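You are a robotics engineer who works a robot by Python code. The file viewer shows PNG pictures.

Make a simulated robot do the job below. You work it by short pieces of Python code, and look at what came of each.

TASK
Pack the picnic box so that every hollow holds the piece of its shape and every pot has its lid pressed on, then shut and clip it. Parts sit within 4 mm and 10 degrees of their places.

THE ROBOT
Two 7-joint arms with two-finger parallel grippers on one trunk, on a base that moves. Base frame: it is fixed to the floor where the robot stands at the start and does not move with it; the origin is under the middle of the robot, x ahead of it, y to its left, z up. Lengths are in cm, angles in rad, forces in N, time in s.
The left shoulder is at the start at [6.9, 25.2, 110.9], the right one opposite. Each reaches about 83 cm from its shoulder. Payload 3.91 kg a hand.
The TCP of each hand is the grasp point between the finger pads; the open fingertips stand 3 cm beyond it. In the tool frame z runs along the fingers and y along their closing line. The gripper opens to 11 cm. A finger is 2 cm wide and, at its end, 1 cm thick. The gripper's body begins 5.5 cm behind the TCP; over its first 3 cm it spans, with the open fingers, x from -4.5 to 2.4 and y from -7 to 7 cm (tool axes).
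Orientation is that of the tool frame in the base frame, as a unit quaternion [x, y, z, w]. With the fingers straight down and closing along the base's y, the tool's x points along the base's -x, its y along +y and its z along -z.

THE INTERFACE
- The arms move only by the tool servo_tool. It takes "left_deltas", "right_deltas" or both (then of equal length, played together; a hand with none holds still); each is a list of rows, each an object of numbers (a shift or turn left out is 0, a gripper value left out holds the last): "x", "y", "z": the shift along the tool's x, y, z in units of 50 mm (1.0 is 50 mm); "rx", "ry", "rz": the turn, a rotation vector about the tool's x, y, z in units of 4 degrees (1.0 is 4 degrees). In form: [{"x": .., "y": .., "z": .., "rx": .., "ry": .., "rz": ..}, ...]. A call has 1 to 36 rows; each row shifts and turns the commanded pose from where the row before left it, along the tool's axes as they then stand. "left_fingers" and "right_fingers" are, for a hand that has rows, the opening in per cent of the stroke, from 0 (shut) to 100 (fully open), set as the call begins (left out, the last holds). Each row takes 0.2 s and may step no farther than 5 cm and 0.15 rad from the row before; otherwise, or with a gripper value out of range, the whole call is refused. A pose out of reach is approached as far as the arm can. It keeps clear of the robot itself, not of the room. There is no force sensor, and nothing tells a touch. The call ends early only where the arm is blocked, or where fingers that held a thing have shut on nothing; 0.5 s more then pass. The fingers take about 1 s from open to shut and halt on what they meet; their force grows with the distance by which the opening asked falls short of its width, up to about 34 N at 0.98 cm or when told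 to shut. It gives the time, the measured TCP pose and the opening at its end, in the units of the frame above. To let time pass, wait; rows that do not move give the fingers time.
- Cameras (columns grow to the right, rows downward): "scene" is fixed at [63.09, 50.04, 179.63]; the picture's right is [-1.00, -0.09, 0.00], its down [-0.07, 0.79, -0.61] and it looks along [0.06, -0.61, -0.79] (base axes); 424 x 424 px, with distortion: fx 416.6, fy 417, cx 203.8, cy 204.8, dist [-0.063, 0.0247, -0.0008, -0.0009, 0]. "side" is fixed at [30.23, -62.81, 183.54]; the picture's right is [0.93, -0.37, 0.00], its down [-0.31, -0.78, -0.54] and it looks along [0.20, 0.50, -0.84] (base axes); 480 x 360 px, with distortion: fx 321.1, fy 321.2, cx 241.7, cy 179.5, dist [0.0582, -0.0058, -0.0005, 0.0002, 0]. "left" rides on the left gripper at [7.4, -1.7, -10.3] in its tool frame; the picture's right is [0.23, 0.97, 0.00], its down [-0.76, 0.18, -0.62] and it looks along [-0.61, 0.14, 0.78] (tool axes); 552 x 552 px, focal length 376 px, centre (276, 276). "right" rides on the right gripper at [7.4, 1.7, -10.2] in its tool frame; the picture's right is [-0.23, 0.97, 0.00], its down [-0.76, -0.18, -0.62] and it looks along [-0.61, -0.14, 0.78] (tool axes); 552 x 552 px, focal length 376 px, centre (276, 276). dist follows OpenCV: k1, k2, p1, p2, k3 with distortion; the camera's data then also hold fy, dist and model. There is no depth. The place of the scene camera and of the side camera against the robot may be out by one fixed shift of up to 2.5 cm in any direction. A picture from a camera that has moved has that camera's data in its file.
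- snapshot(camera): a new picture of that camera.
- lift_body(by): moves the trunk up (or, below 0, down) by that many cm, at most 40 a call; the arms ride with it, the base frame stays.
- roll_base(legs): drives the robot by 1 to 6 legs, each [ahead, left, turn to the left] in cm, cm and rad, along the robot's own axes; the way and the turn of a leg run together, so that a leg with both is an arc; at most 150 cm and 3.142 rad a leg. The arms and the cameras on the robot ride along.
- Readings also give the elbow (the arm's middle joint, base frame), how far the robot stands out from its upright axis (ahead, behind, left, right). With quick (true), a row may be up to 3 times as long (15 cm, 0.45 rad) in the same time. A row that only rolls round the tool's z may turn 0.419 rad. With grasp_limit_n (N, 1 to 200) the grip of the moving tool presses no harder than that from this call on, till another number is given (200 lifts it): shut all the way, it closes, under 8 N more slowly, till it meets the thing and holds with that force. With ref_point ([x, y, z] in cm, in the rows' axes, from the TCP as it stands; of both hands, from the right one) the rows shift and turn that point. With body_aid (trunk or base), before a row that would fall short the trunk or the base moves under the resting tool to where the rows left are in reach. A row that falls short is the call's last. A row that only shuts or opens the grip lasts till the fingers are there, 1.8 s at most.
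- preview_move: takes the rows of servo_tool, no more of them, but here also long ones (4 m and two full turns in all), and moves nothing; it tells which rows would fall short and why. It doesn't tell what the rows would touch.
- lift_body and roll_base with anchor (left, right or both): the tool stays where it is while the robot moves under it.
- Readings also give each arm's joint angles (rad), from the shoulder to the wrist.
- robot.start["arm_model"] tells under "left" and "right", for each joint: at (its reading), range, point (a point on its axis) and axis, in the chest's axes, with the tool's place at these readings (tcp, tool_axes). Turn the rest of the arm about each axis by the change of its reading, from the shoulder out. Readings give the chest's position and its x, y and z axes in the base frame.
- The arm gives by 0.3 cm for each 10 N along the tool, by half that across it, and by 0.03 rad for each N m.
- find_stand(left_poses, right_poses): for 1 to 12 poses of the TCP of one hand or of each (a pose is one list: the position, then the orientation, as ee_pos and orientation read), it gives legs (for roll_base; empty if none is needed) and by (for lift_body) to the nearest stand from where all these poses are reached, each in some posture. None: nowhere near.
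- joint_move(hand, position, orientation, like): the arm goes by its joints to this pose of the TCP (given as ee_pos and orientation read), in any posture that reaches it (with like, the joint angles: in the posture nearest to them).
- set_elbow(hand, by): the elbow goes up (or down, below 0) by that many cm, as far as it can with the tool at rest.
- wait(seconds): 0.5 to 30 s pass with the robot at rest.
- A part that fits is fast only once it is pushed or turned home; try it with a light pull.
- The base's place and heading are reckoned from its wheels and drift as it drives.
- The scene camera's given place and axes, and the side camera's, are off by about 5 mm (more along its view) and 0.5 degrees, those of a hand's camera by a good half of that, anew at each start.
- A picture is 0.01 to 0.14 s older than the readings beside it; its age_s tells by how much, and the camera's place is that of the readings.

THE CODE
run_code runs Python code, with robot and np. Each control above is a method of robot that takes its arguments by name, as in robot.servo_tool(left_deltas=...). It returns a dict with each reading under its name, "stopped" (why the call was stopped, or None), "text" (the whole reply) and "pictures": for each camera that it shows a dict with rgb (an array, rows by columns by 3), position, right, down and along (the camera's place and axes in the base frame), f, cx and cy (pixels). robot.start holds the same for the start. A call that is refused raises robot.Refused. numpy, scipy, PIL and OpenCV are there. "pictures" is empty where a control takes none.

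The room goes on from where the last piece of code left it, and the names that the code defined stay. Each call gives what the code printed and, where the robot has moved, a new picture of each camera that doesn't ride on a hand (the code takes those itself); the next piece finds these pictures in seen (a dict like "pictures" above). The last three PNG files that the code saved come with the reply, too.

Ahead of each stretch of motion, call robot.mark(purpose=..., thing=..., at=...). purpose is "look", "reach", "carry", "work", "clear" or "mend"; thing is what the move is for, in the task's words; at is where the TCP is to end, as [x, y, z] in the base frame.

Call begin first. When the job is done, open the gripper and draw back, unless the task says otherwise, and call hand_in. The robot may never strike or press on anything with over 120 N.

Request:
begin()

```text
The code runs in /workdir/runs/start0.
time: 0.0
left_ee_pos: [43.17, 0.8, 120.51]
left_orientation: [-0.001, 1.0, -0.001, -0.001]
left_grip_width: 10.99
left_joint angles: [2.496, 0.155, -1.218, 1.433, -1.178, 2.011, -1.696]
left_elbow: [36.98, 27.43, 125.49]
right_ee_pos: [29.99, -31.06, 111.83]
right_orientation: [-0.001, 1.0, 0.001, 0.0]
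right_grip_width: 11.0
right_joint angles: [0.538, 2.068, 0.538, 2.325, 2.309, -1.59, 0.894]
right_elbow: [8.74, -53.68, 128.0]
trunk travel left (down, up): [-37.4, 14.1]
robot x, y, heading: [-0.38, 0.02, 0.001]
stands out: [48.0, 30.0, 34.7, 61.6]
chest position: [5.1, -0.1, 111.91]
chest axes: [[0.8741, 0.0, -0.4858], [0.0, 1.0, 0.0], [0.4858, 0.0, 0.8741]]
at 0 s; pictures: scene, side
```

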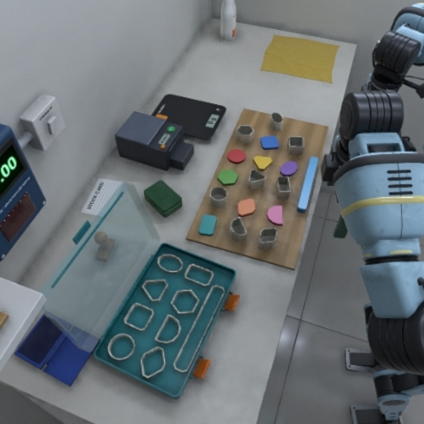

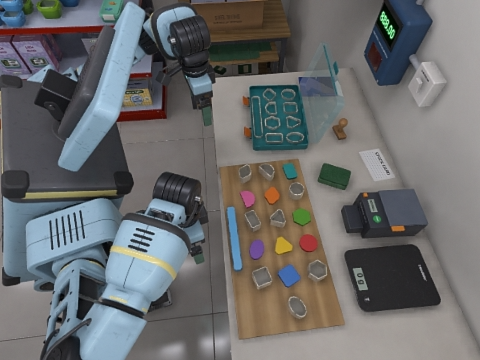

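```python
import numpy as np, cv2, json
from PIL import Image
print(robot.start.keys())
print(robot.start['text'])
print(json.dumps(robot.start['arm_model'],default=lambda o:np.asarray(o).tolist())[:3000])
P=robot.start['pictures']
for k,v in P.items():
    print(k,{a:(b if a!='rgb' else b.shape) for a,b in v.items()})
def save(img,name,scale=1,box=None):
    a=np.asarray(img)
    if box is not None:
        a=a[box[1]:box[3],box[0]:box[2]]
    if scale!=1:
        a=cv2.resize(a,None,fx=scale,fy=scale,interpolation=cv2.INTER_CUBIC)
    Image.fromarray(a.astype(np.uint8)).save(name)
save(P['scene']['rgb'],'a.png',5,(20,180,250,410))
save(P['scene']['rgb'],'b.png',6,(175,95,345,280))
save(P['side']['rgb'],'c.png',4,(190,30,400,350))
```

```text
dict_keys(['stopped', 'text', 'time', 'left_ee_pos', 'left_orientation', 'left_grip_width', 'left_joint angles', 'left_elbow', 'right_ee_pos', 'right_orientation', 'right_grip_width', 'right_joint angles', 'right_elbow', 'trunk travel left (down, up)', 'robot x, y, heading', 'stands out', 'chest position', 'chest axes', 'pictures', 'arm_model'])
time: 0.0
left_ee_pos: [43.17, 0.8, 120.51]
left_orientation: [-0.001, 1.0, -0.001, -0.001]
left_grip_width: 10.99
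left_joint angles: [2.496, 0.155, -1.218, 1.433, -1.178, 2.011, -1.696]
left_elbow: [36.98, 27.43, 125.49]
right_ee_pos: [29.99, -31.06, 111.83]
right_orientation: [-0.001, 1.0, 0.001, 0.0]
right_grip_width: 11.0
right_joint angles: [0.538, 2.068, 0.538, 2.325, 2.309, -1.59, 0.894]
right_elbow: [8.74, -53.68, 128.0]
trunk travel left (down, up): [-37.4, 14.1]
robot x, y, heading: [-0.38, 0.02, 0.001]
stands out: [48.0, 30.0, 34.7, 61.6]
chest position: [5.1, -0.1, 111.91]
chest axes: [[0.8741, 0.0, -0.4858], [0.0, 1.0, 0.0], [0.4858, 0.0, 0.8741]]
{"left": {"at": [2.49582, 0.15499, -1.21807, 1.43326, -1.17792, 2.00992, -1.69629], "range": [[-1.15192, 2.96706], [-0.40143, 2.56563], [-2.56563, 2.56563], [0.03491, 2.51327], [-2.86234, 2.86234], [-2.00713, 2.00713], [-3.00197, 3.00197]], "point": [[2.0, 18.2, 0.0], [2.0, 25.2, 0.0], [7.94, 26.74, 7.88], [21.22, 27.56, 27.23], [22.03, 19.58, 33.66], [19.83, 0.83, 42.61], [22.5, 0.83, 37.8]], "axis": [[0.0, -1.0, 0.0], [-0.7987, 0.0, 0.6018], [-0.5946, -0.1544, -0.7891], [0.7816, -0.3413, -0.5222], [0.1054, 0.8973, -0.4287], [0.8672, 0.1281, 0.4812], [-0.4853, 0.0009, 0.8743]], "slides": [false, false, false, false, false, false, false], "tcp": [29.05, 0.81, 26.0], "tool_axes": [[-0.8743, -0.0029, -0.4853], [-0.0021, 1.0, -0.0022], [0.4853, -0.0009, -0.8743]]}, "right": {"at": [0.53704, 2.06839, 0.53756, 2.32513, 2.30977, -1.58947, 0.89361], "range": [[-1.15192, 2.96706], [-0.40143, 2.56563], [-2.56563, 2.56563], [0.03491, 2.51327], [-2.86234, 2.86234], [-2.00713, 2.00713], [-3.00197, 3.00197]], "point": [[2.0, -18.2, 0.0], [2.0, -25.2, 0.0], [-0.44, -33.97, 4.09], [-4.6, -53.71, 16.13], [1.19, -47.46, 21.88], [12.41, -31.17, 28.58], [15.09, -31.17, 23.78]], "axis": [[0.0, -1.0, 0.0], [-0.8592, 0.0, -0.5116], [-0.2442, -0.8787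, 0.4101], [-0.8261, 0.41, 0.3866], [0.5373, 0.7799, 0.321], [0.6819, -0.6257, 0.3787], [0.4861, 0.0008, -0.8739]], "slides": [false, false, false, false, false, false, false], "tcp": [21.65, -31.16, 11.98], "tool_axes": [[-0.8739, -0.001, -0.4861], [-0.0013, 1.0, 0.0002], [0.4861, 0.0008, -0.8739]]}}
scene {'position': array([ 63.09,  50.04, 179.63]), 'right': array([-0.9956, -0.0934,  0.    ]), 'down': array([-0.0737,  0.7863, -0.6135]), 'along': array([ 0.0573, -0.6108, -0.7897]), 'f': 416.6, 'cx': 203.8, 'cy': 204.8, 'fy': 417.0, 'dist': array([-0.063 ,  0.0247, -0.0008, -0.0009,  0.    ]), 'model': 'radial', 'age_s': 0.072, 'rgb': (424, 424, 3)}
right {'position': array([ 22.66, -29.62, 121.92]), 'right': array([ 2.272e-01,  9.739e-01, -6.000e-04]), 'down': array([ 0.7608, -0.1771,  0.6244]), 'along': array([ 0.608 , -0.1423, -0.7811]), 'f': 376.5, 'cx': 276.0, 'cy': 276.0, 'age_s': 0.033, 'rgb': (552, 552, 3)}
left {'position': array([ 35.76,  -0.83, 130.86]), 'right': array([-0.2322,  0.9727, -0.0018]), 'down': array([0.7603, 0.1828, 0.6232]), 'along': array([ 0.6066,  0.1435, -0.782 ]), 'f': 376.5, 'cx': 276.0, 'cy': 276.0, 'age_s': 0.043, 'rgb': (552, 552, 3)}
side {'position': array([ 30.23, -62.81, 183.54]), 'right': array([ 0.9287, -0.3709,  0.    ]), 'down': array([-0.3133, -0.7846, -0.535 ]), 'along': array([ 0.1984,  0.4969, -0.8448]), 'f': 321.1, 'cx': 241.7, 'cy': 179.5, 'fy': 321.2, 'dist': array([ 0.0582, -0.0058, -0.0005,  0.0002,  0.    ]), 'model': 'radial', 'age_s': 0.069, 'rgb': (360, 480, 3)}
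at 0 s; pictures: a.png, b.png, c.png
```

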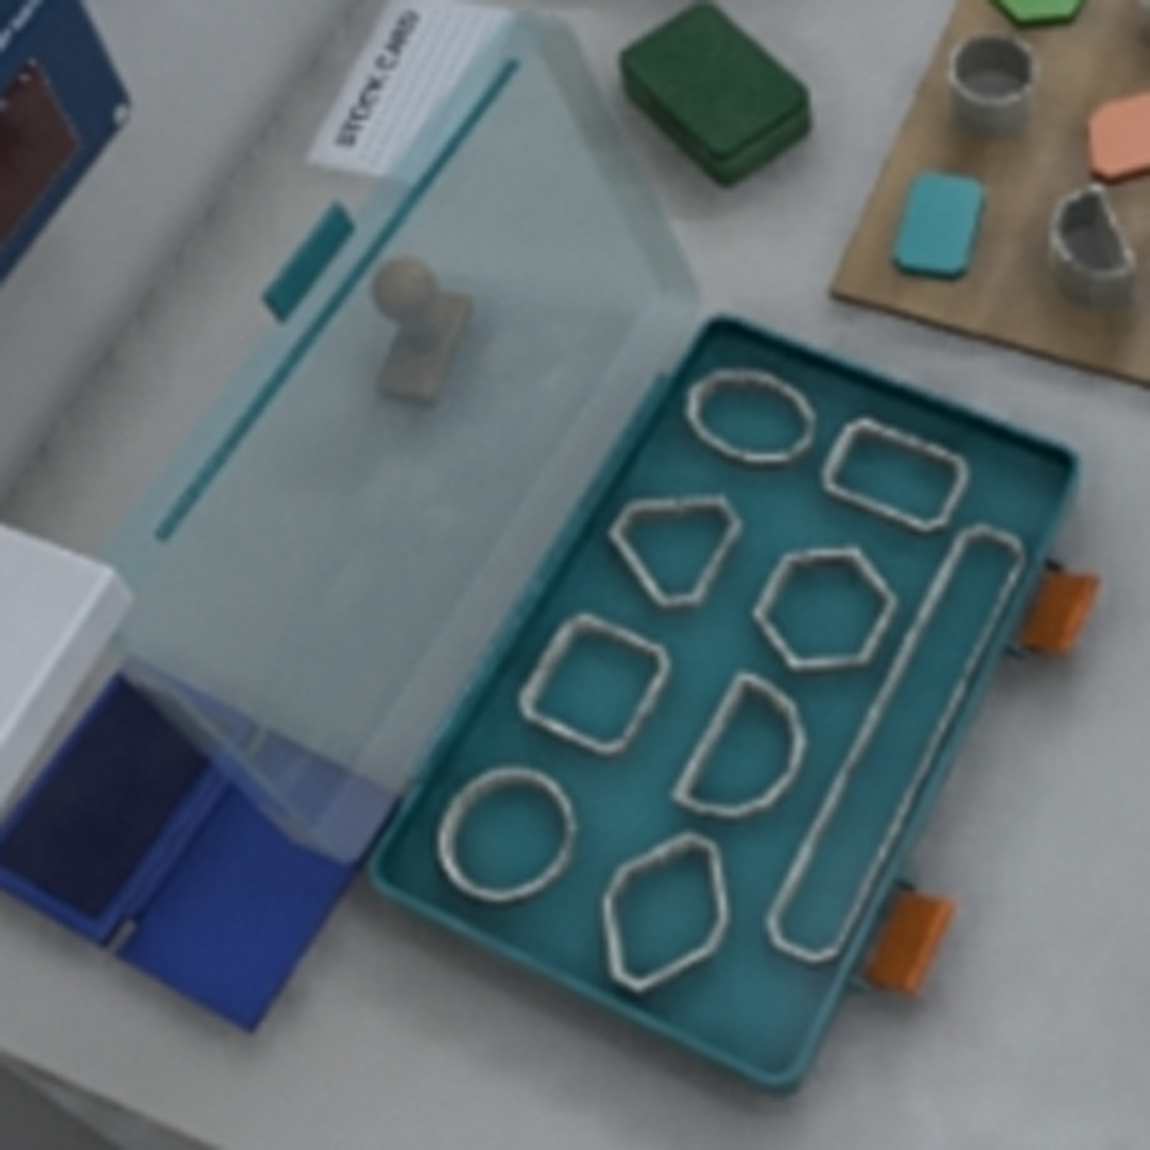

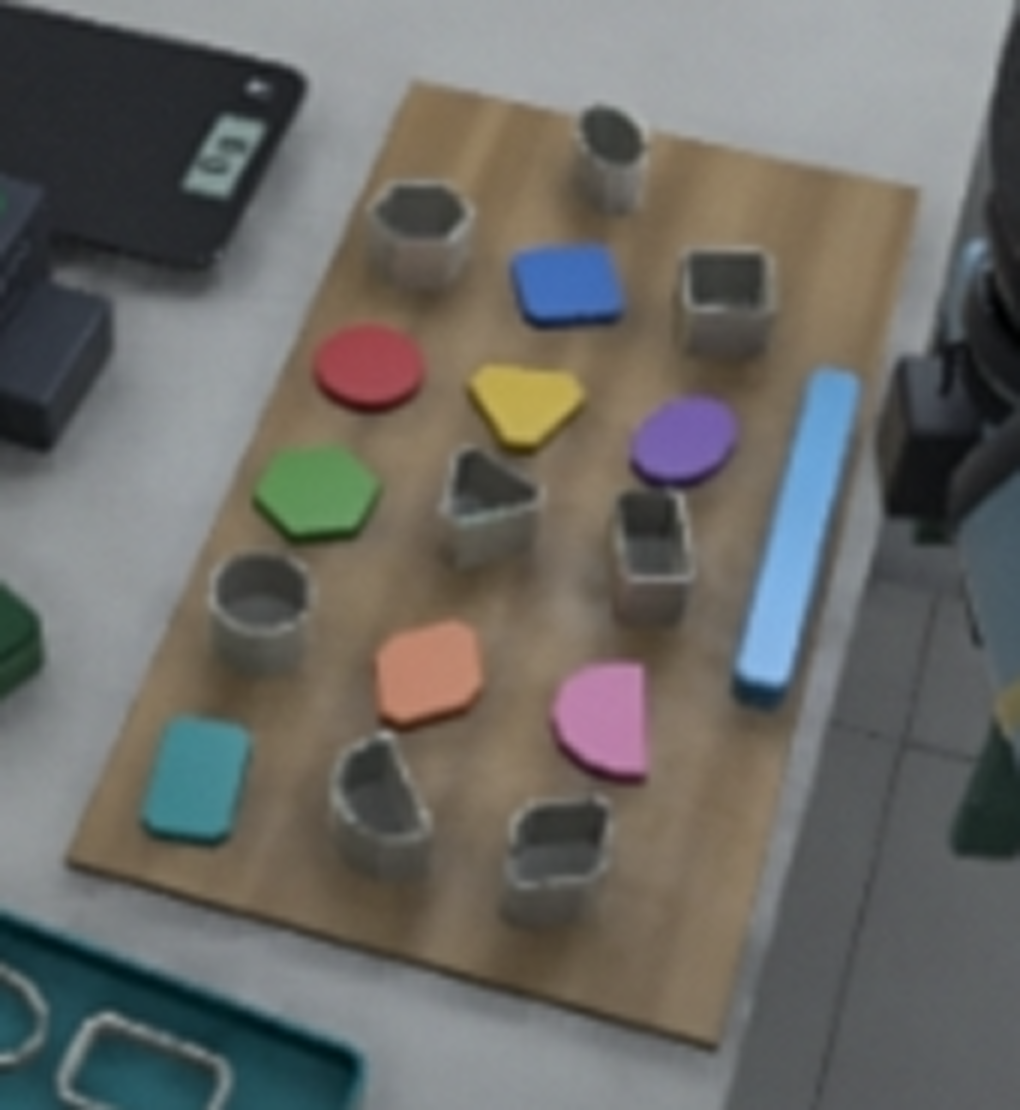

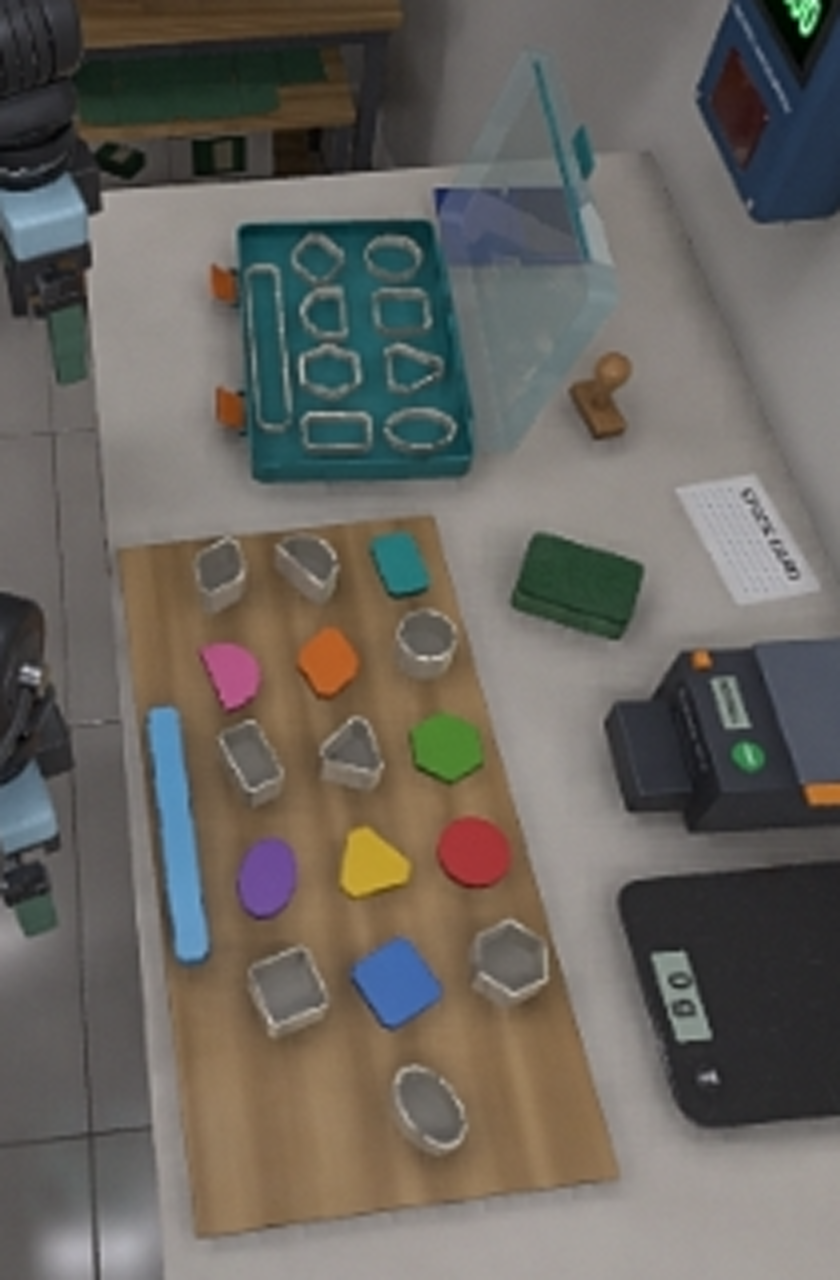

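```python
save(P['left']['rgb'],'a.png',2)
save(P['right']['rgb'],'b.png',2)
import time
```

```text
at 0 s; pictures: a.png, b.png
```

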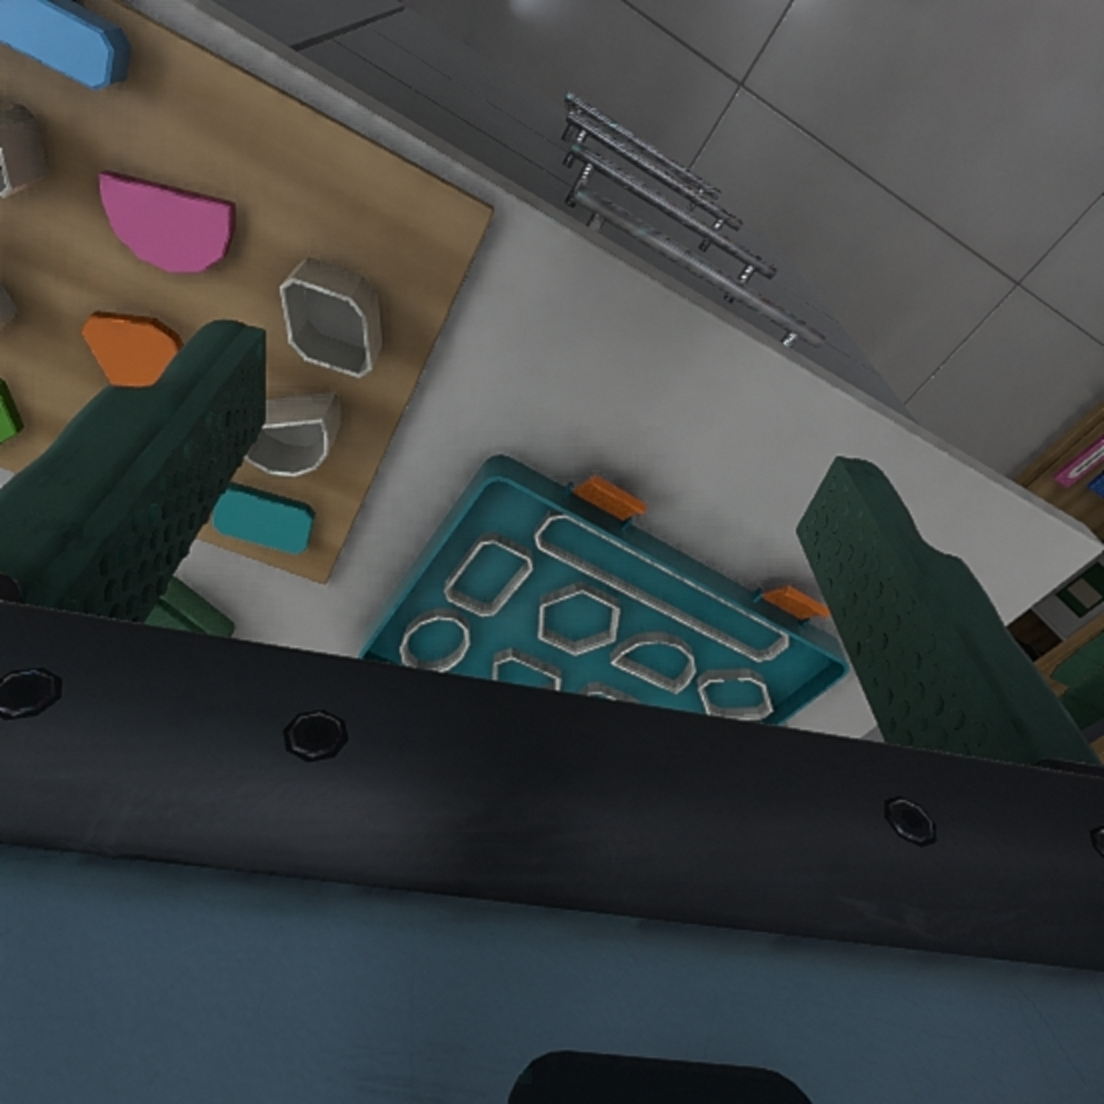

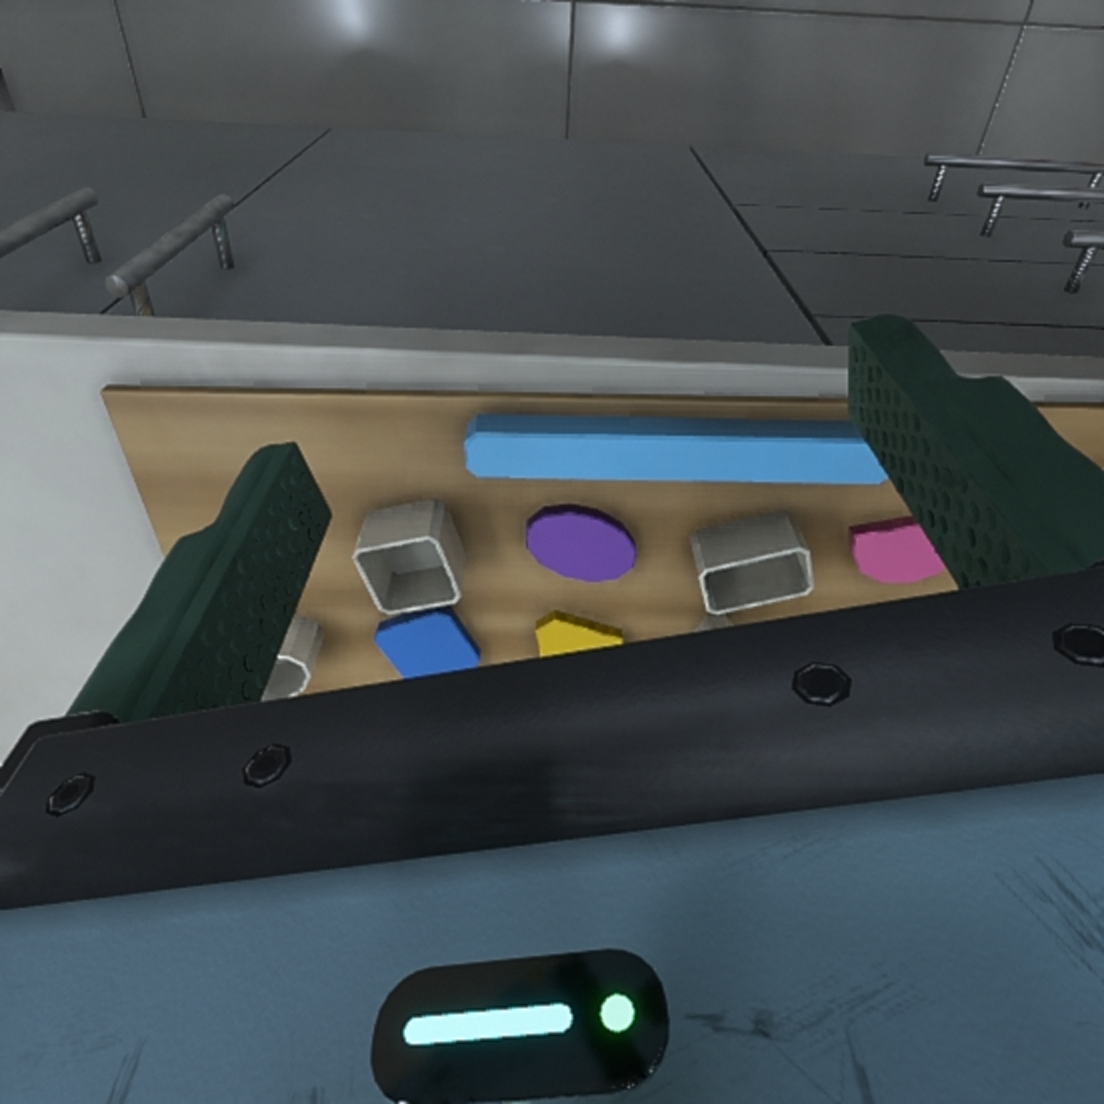

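```python
from scipy.spatial.transform import Rotation as Rot
from scipy.optimize import least_squares, minimize
def snap(cam,n=1):
    ims=[];
    for i in range(n):
        r=robot.snapshot(camera=cam)
        p=r['pictures'][cam]; ims.append(p['rgb'].astype(float))
    p=dict(p); p['rgb']=np.mean(ims,0); p['name']=cam
    p['r']={k:v for k,v in r.items() if k!='pictures'}
    return p
def Rc(c):
    M=np.array([c['right'],c['down'],c['along']],float)
    U,S,Vt=np.linalg.svd(M); return U@Vt
def proj(c,X):
    X=np.asarray(X,float); q=(X-np.asarray(c['position']))@Rc(c).T
    x=q[...,0]/q[...,2]; y=q[...,1]/q[...,2]
    if 'dist' in c and c['dist'] is not None:
        k1,k2,p1,p2,k3=c['dist']; r2=x*x+y*y; s=1+k1*r2+k2*r2*r2+k3*r2**3
        x,y=x*s+2*p1*x*y+p2*(r2+2*x*x), y*s+p1*(r2+2*y*y)+2*p2*x*y
    return np.stack([c['f']*x+c['cx'],c.get('fy',c['f'])*y+c['cy']],-1)
def ray(c,uv):
    uv=np.asarray(uv,float); xd=(uv[...,0]-c['cx'])/c['f']; yd=(uv[...,1]-c['cy'])/c.get('fy',c['f'])
    x,y=xd,yd
    if 'dist' in c and c['dist'] is not None:
        k1,k2,p1,p2,k3=c['dist']
        for i in range(15):
            r2=x*x+y*y; s=1+k1*r2+k2*r2*r2+k3*r2**3
            x,y=(xd-2*p1*x*y-p2*(r2+2*x*x))/s,(yd-p1*(r2+2*y*y)-2*p2*x*y)/s
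    d=np.stack([x,y,np.ones_like(x)],-1)@Rc(c)
    return d/np.linalg.norm(d,axis=-1,keepdims=True)
def onz(c,uv,z):
    d=ray(c,uv); o=np.asarray(c['position']); t=(z-o[2])/d[...,2]
    return o+d*t[...,None]
def tri(obs):
    A=np.zeros((3,3)); b=np.zeros(3)
    for c,uv in obs:
        d=ray(c,uv); M=np.eye(3)-np.outer(d,d); A+=M; b+=M@np.asarray(c['position'])
    X=np.linalg.solve(A,b)
    return X,[np.round(proj(c,X)-np.asarray(uv),1).tolist() for c,uv in obs]
S0={k:snap(k,8) for k in ['scene','side','left','right']}
print(S0['scene']['r']['text'])
for k in S0: print(k,{a:b for a,b in S0[k].items() if a not in('rgb','r')})
def up(u,v,s,x0=0,y0=0): return np.array([x0+(u+0.5)/s-0.5,y0+(v+0.5)/s-0.5])
sc,sd,L,R=[S0[k] for k in ['scene','side','left','right']]
print('board near-left',tri([(sc,up(717,1043,6,175,95)),(sd,up(118,549,4,190,30)),(L,up(493,210,2))]))
print('board far-left',tri([(sc,up(68,858,6,175,95)),(sd,up(434,516,4,190,30)),(L,up(326,583,2))]))
print('board near-right',tri([(sc,up(920,187,6,175,95)),(sd,up(197,1236,4,190,30)),(R,up(103,390,2))]))
print('board far-right',tri([(sc,up(414,80,6,175,95)),(sd,up(619,1177,4,190,30))]))
print('pink corner',tri([(L,up(100,178,2)),(R,up(851,536,2))]))
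save(sc['rgb'],'a.png',5,(20,180,250,410))
save(sd['rgb'],'c.png',8,(230,35,370,165))
```

```text
taken
scene {'position': array([ 63.09,  50.04, 179.63]), 'right': array([-0.9956, -0.0934,  0.    ]), 'down': array([-0.0737,  0.7863, -0.6135]), 'along': array([ 0.0573, -0.6108, -0.7897]), 'f': 416.6, 'cx': 203.8, 'cy': 204.8, 'fy': 417.0, 'dist': array([-0.063 ,  0.0247, -0.0008, -0.0009,  0.    ]), 'model': 'radial', 'age_s': 0.072, 'name': 'scene'}
side {'position': array([ 30.23, -62.81, 183.54]), 'right': array([ 0.9287, -0.3709,  0.    ]), 'down': array([-0.3133, -0.7846, -0.535 ]), 'along': array([ 0.1984,  0.4969, -0.8448]), 'f': 321.1, 'cx': 241.7, 'cy': 179.5, 'fy': 321.2, 'dist': array([ 0.0582, -0.0058, -0.0005,  0.0002,  0.    ]), 'model': 'radial', 'age_s': 0.069, 'name': 'side'}
left {'position': array([ 35.76,  -0.83, 130.86]), 'right': array([-0.2322,  0.9727, -0.0018]), 'down': array([0.7603, 0.1828, 0.6232]), 'along': array([ 0.6066,  0.1435, -0.782 ]), 'f': 376.5, 'cx': 276.0, 'cy': 276.0, 'age_s': 0.043, 'name': 'left'}
right {'position': array([ 22.66, -29.62, 121.92]), 'right': array([ 2.272e-01,  9.739e-01, -6.000e-04]), 'down': array([ 0.7608, -0.1771,  0.6244]), 'along': array([ 0.608 , -0.1423, -0.7811]), 'f': 376.5, 'cx': 276.0, 'cy': 276.0, 'age_s': 0.033, 'name': 'right'}
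board near-left (array([46.18794768, -1.12815542, 91.51010949]), [[-0.6, -1.0], [-0.6, 0.7], [2.9, 2.1]])
board far-left (array([73.30476701, -7.95399927, 90.98400797]), [[-0.8, -1.2], [-0.9, 1.1], [2.4, 1.8]])
board near-right (array([ 33.21816401, -53.05957979,  91.26777774]), [[0.0, 1.2], [-0.4, -0.0], [-3.3, 3.5]])
board far-right (array([ 60.26371708, -59.96561313,  91.07368314]), [[-0.1, -0.1], [-0.2, 0.0]])
pink corner (array([ 49.05060254, -20.0910108 ,  91.23864381]), [[0.6, -0.7], [-0.3, 0.8]])
at 0 s; pictures: a.png, c.png
```

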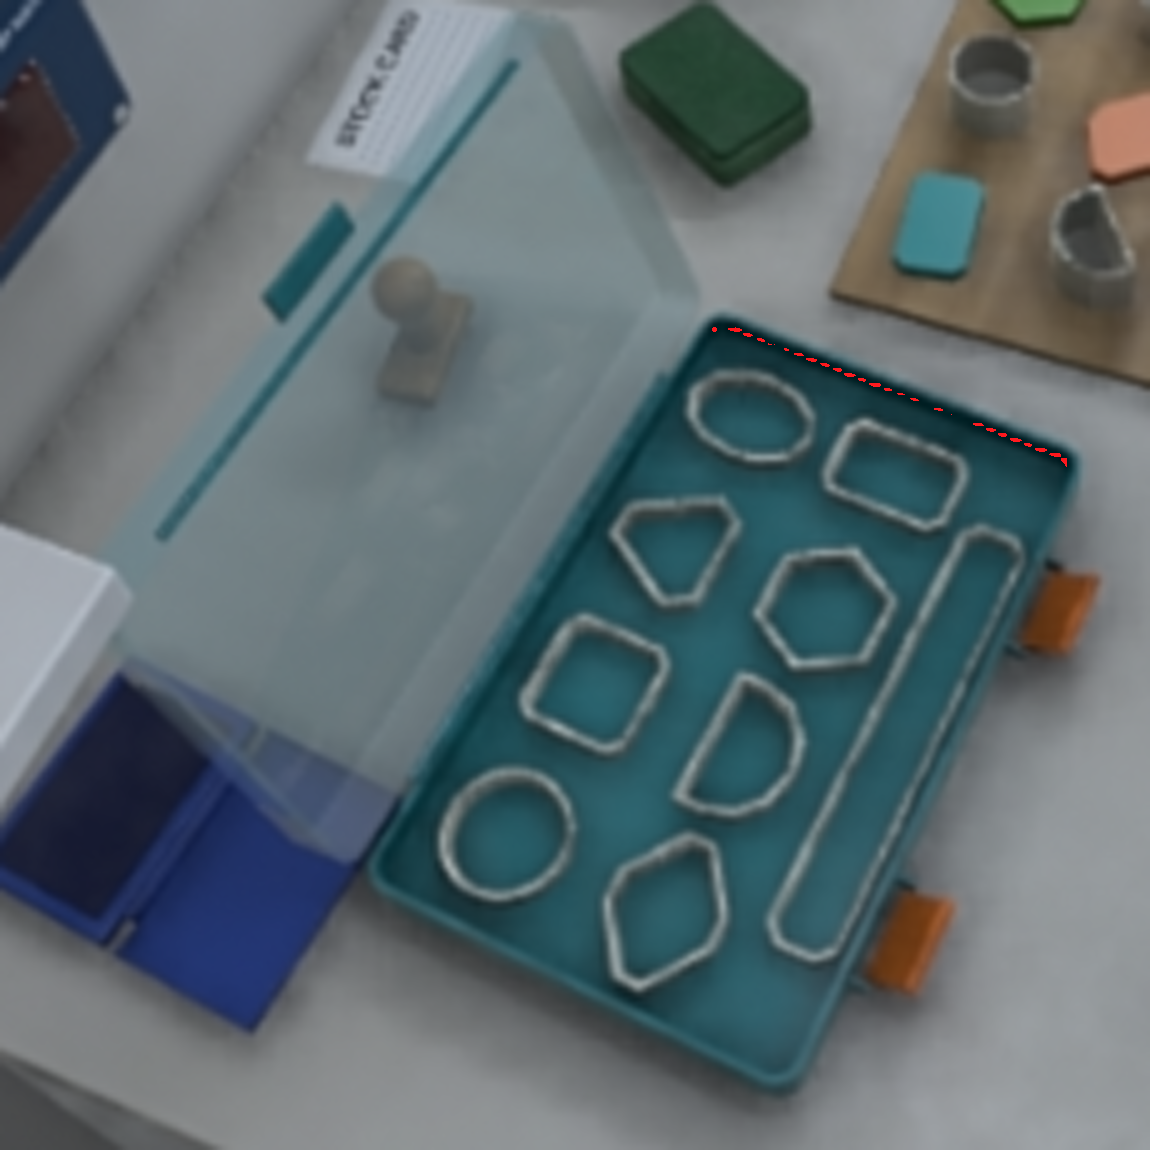

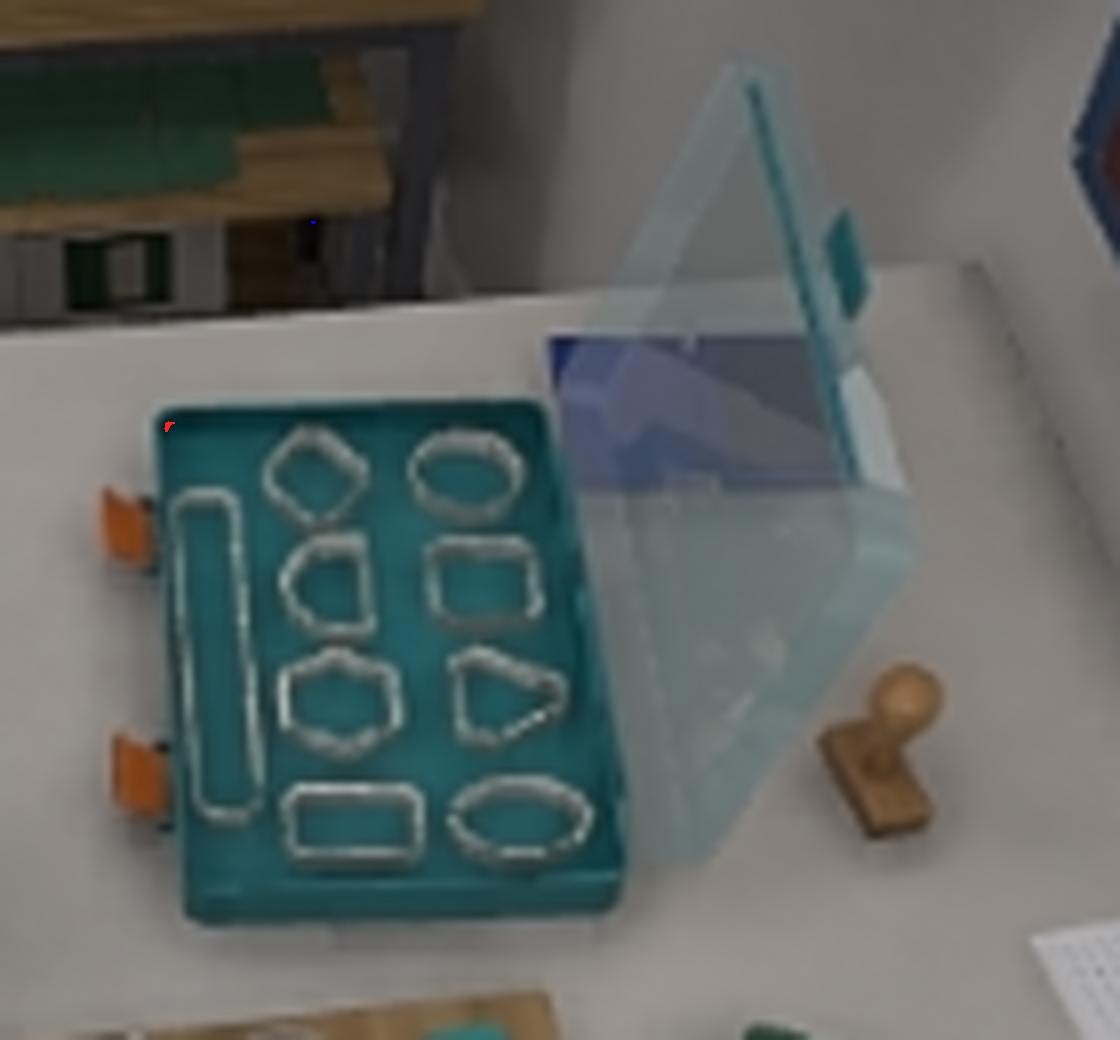

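```python
def save(img,name,scale=1,box=None):
    a=np.asarray(img).astype(np.float32)
    if box is not None:
        a=a[box[1]:box[3],box[0]:box[2]]
    if scale!=1:
        a=cv2.resize(a,None,fx=scale,fy=scale,interpolation=cv2.INTER_CUBIC)
    Image.fromarray(np.clip(a,0,255).astype(np.uint8)).save(name)
def ortho(c,z,x0,x1,y0,y1,s=20,grid=5,gain=1.0):
    # image: up = +x, left = +y
    xs=x1-(np.arange(int((x1-x0)*s))+0.5)/s; ys=y1-(np.arange(int((y1-y0)*s))+0.5)/s
    X,Y=np.meshgrid(xs,ys,indexing='ij')
    uv=proj(c,np.stack([X,Y,np.full_like(X,z)],-1)).astype(np.float32)
    im=cv2.remap(np.asarray(c['rgb']).astype(np.float32),uv[...,0],uv[...,1],cv2.INTER_CUBIC)
    im=np.ascontiguousarray(np.clip(im*gain,0,255).astype(np.uint8))
    if grid:
        for x in np.arange(np.ceil(x0/grid)*grid,x1,grid):
            r=int((x1-x)*s); cv2.putText(im,'%g'%x,(2,r-2),0,0.45,(255,255,0),1)
            for y in np.arange(np.ceil(y0/grid)*grid,y1,grid):
                cc=int((y1-y)*s); cv2.drawMarker(im,(cc,r),(255,255,0),0,7,1)
        for y in np.arange(np.ceil(y0/grid)*grid,y1,grid):
            cc=int((y1-y)*s); cv2.putText(im,'%g'%y,(cc+2,12),0,0.45,(255,255,0),1)
    return im
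a=robot.snapshot(camera='scene')['pictures']['scene']['rgb'].astype(float); b=robot.snapshot(camera='scene')['pictures']['scene']['rgb'].astype(float)
print((a-b).std())
a=robot.snapshot(camera='right')['pictures']['right']['rgb'].astype(float); b=robot.snapshot(camera='right')['pictures']['right']['rgb'].astype(float)
print((a-b).std())
save(ortho(sd,91.7,30,76,-62,2,18),'a.png')
save(ortho(sc,91.7,30,76,-62,2,18),'b.png')
save(ortho(sc,92,48,100,-6,46,20),'c.png')
```

```text
1.1104360380587193
1.5416834536726491
at 0 s; pictures: a.png, b.png, c.png
```

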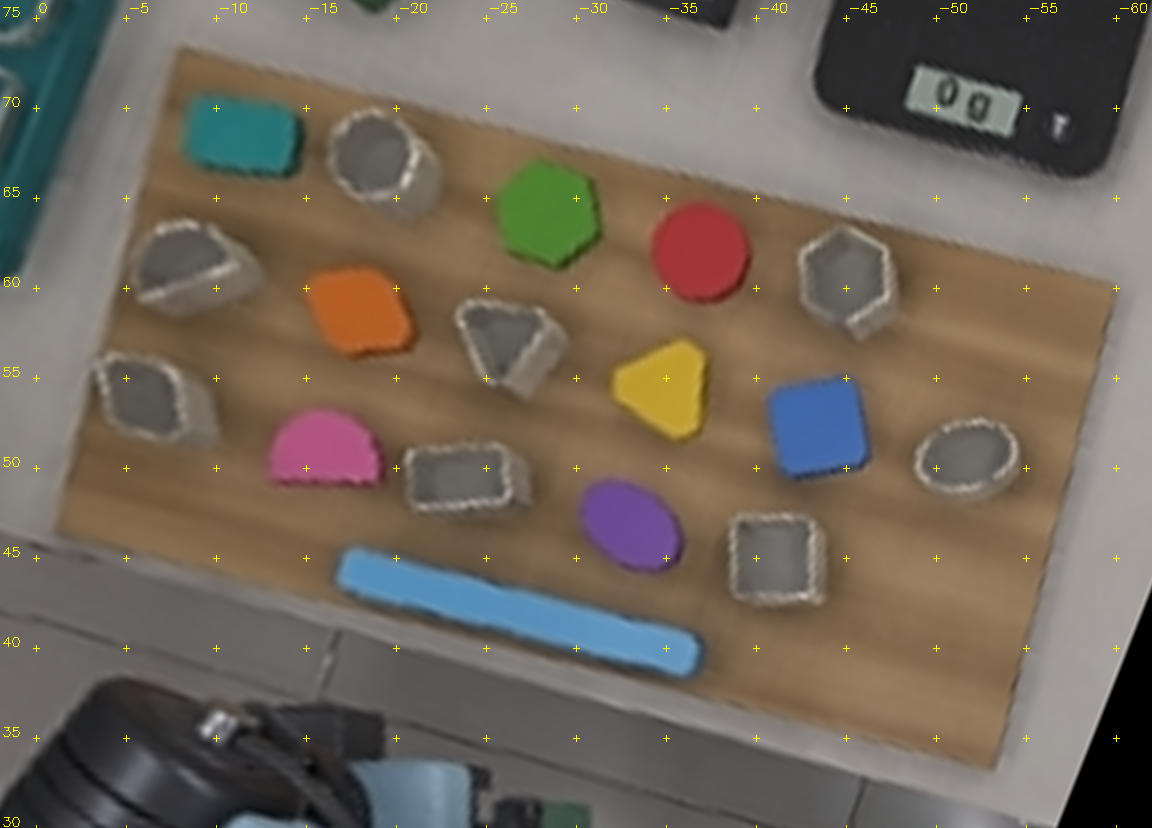

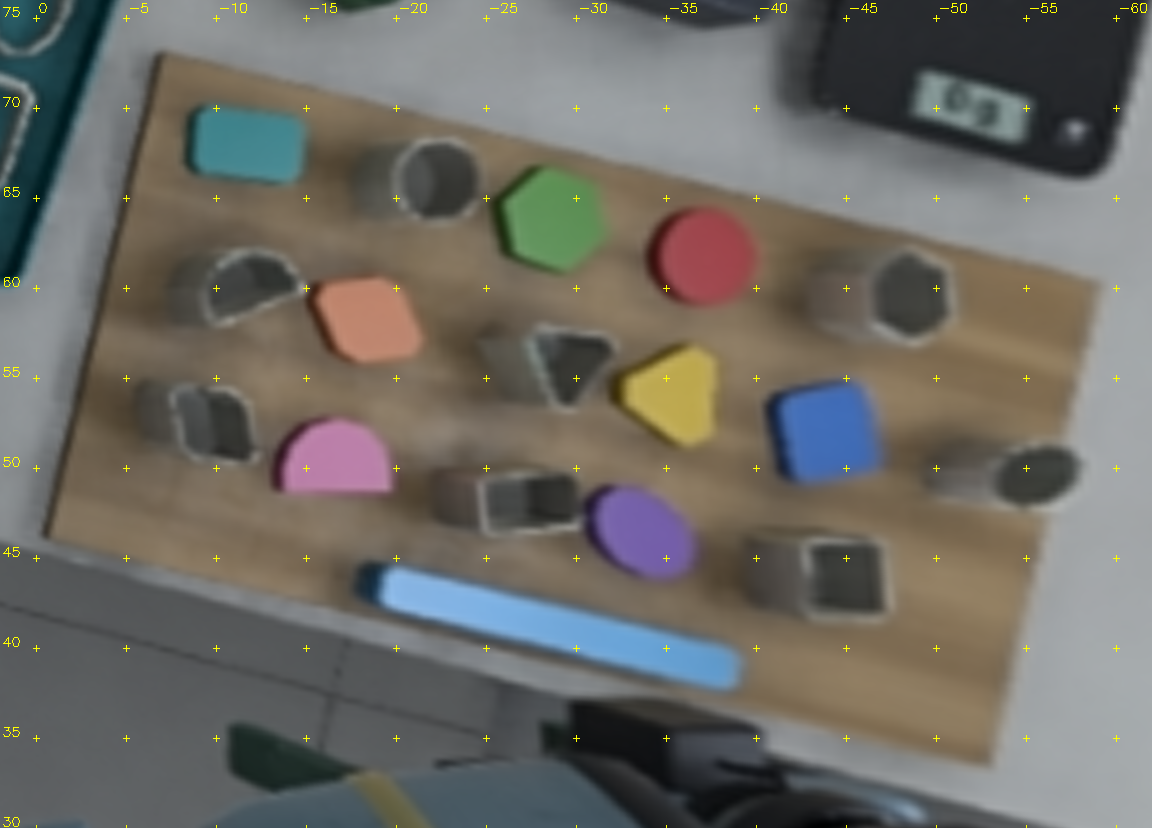

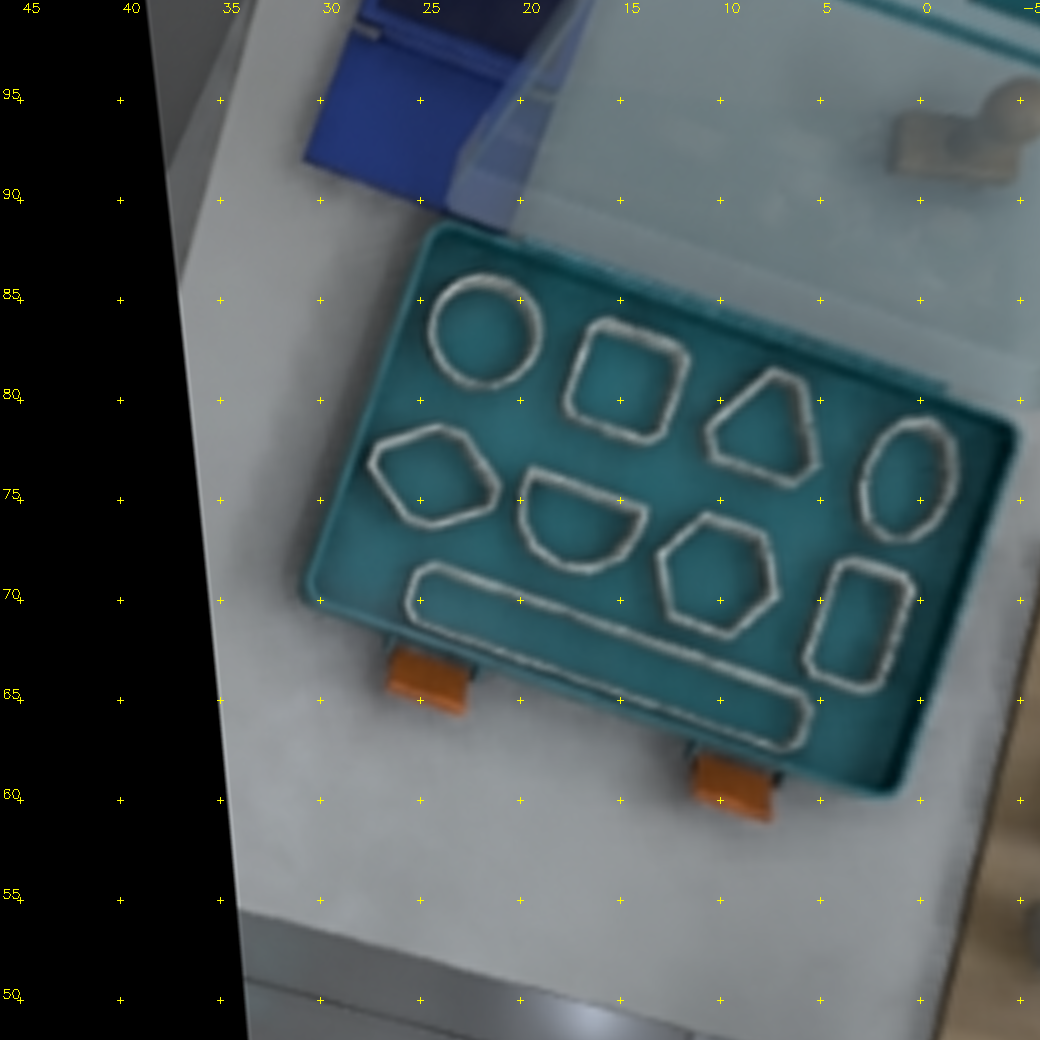

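```python
save(L['rgb']*1.5,'a.png',5,(175,215,435,375))
save(L['rgb']*1.4,'b.png',5,(0,60,220,300))
save(R['rgb']*1.2,'c.png',4,(130,190,490,360))
```

```text
at 0 s; pictures: a.png, b.png, c.png
```

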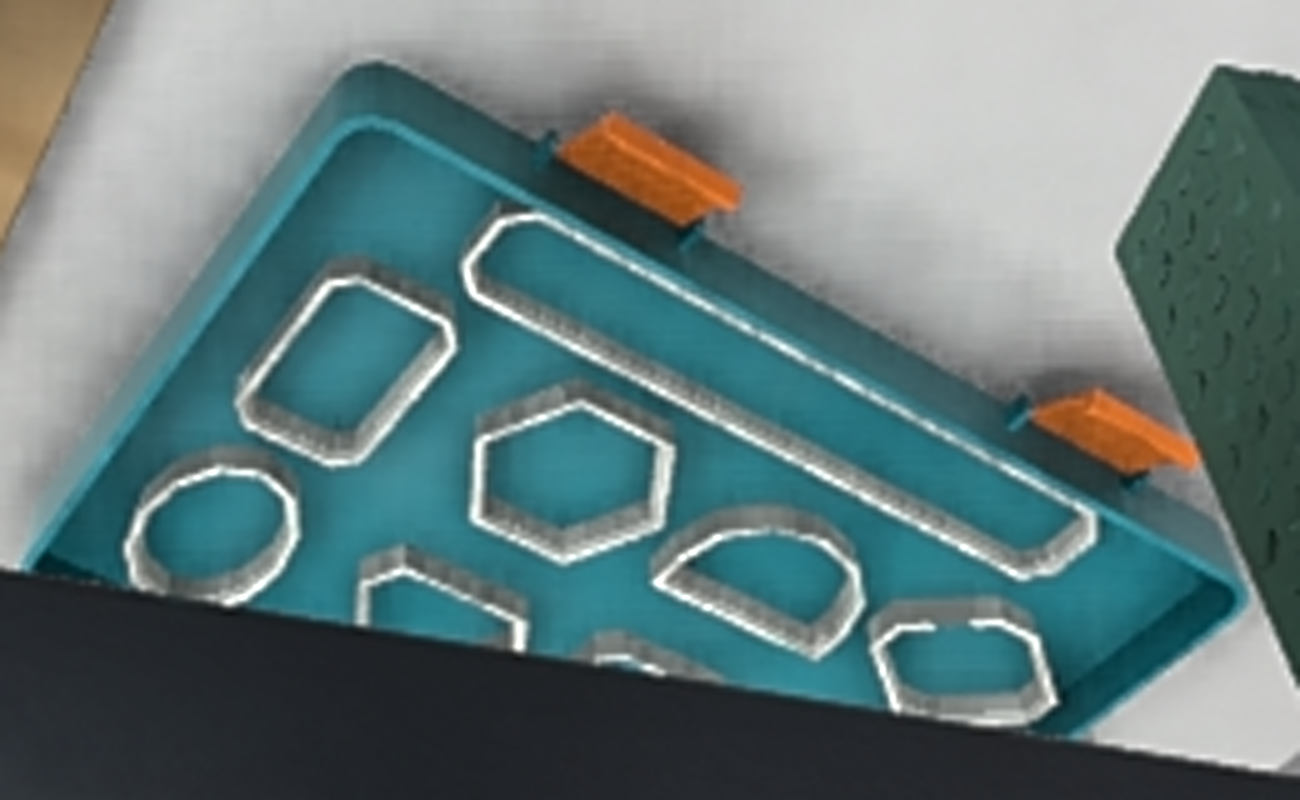

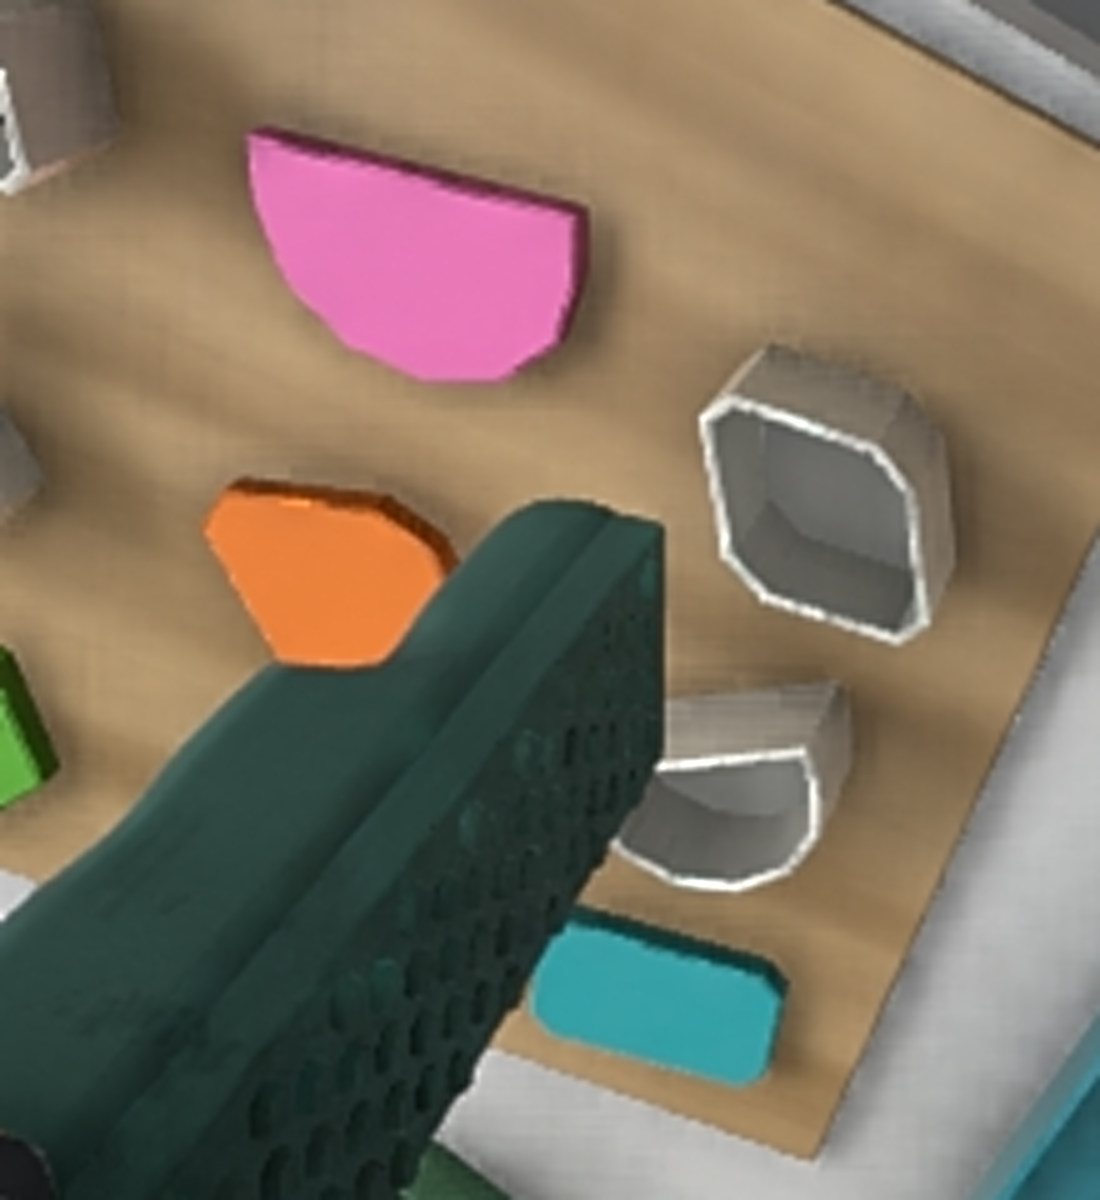

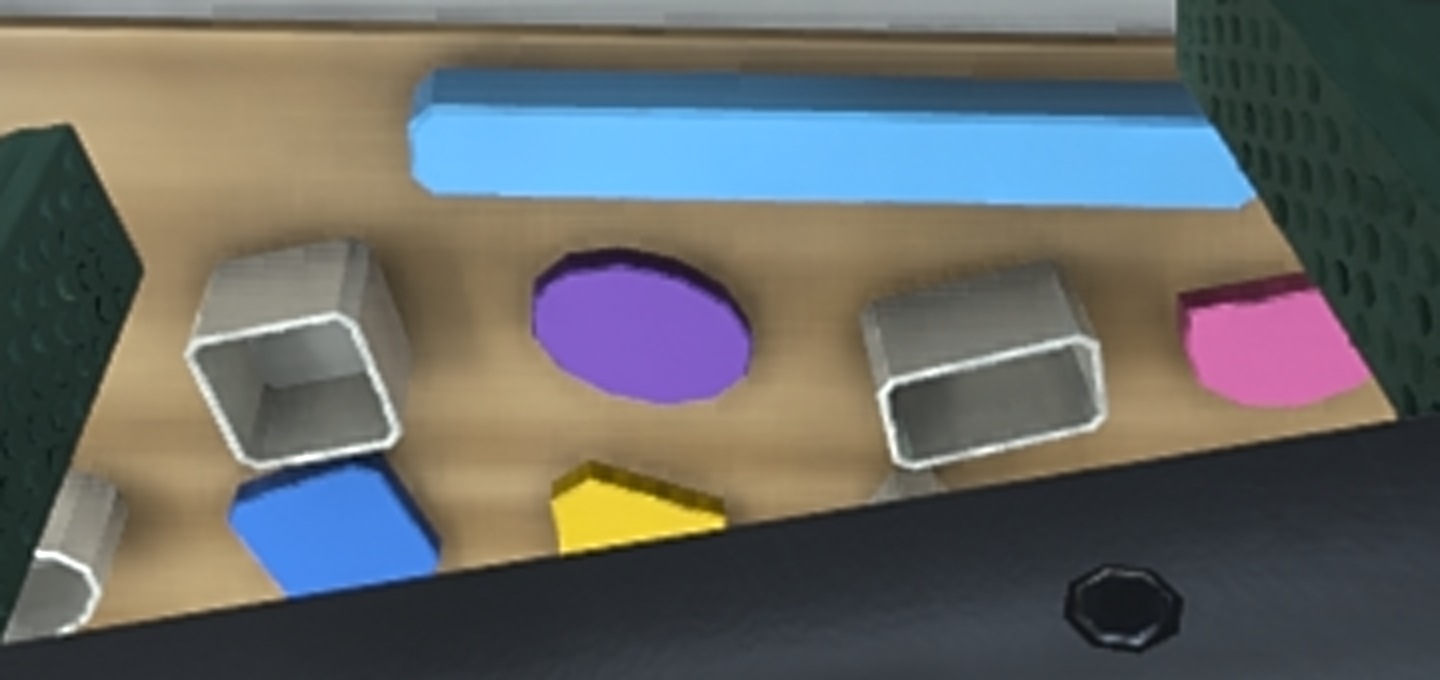

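```python
save(sd['rgb']*1.3,'a.png',3)
save(sc['rgb']*1.3,'b.png',3)
def qdown(yaw):
    # fingers down; yaw = heading of the side opposite to the camera (tool -x)
    R0=np.array([[-1,0,0],[0,1,0],[0,0,-1]],float)
    return Rot.from_euler('z',yaw,degrees=True)*Rot.from_matrix(R0)
def pose(p,yaw): return list(map(float,p))+qdown(yaw).as_quat().tolist()
for ps in ([pose([83.5,22,98],0)],[pose([83.5,22,98],0),pose([66,-20,98],0)],[pose([83.5,22,98],0),pose([49.5,-52,98],-20),pose([59.5,-45,98],-20)]):
    r=robot.find_stand(right_poses=ps); print(r['text'])
    r=robot.find_stand(left_poses=ps); print(r['text'])
```

```text
legs: [[30.0, 30.0, 0.0]]
by: 0.0
legs: [[22.5, 0.0, 0.0], [0.0, 0.0, -0.262]]
by: 0.0
legs: [[30.0, 30.0, 0.0]]
by: 0.0
legs: [[22.5, -7.5, 0.0], [0.0, 0.0, -0.262]]
by: 0.0
legs: [[30.0, 22.5, 0.0]]
by: 0.0
legs: [[15.0, -7.5, 0.0], [0.0, 0.0, -1.047]]
by: 0.0
at 0 s; pictures: scene, side, a.png, b.png
```

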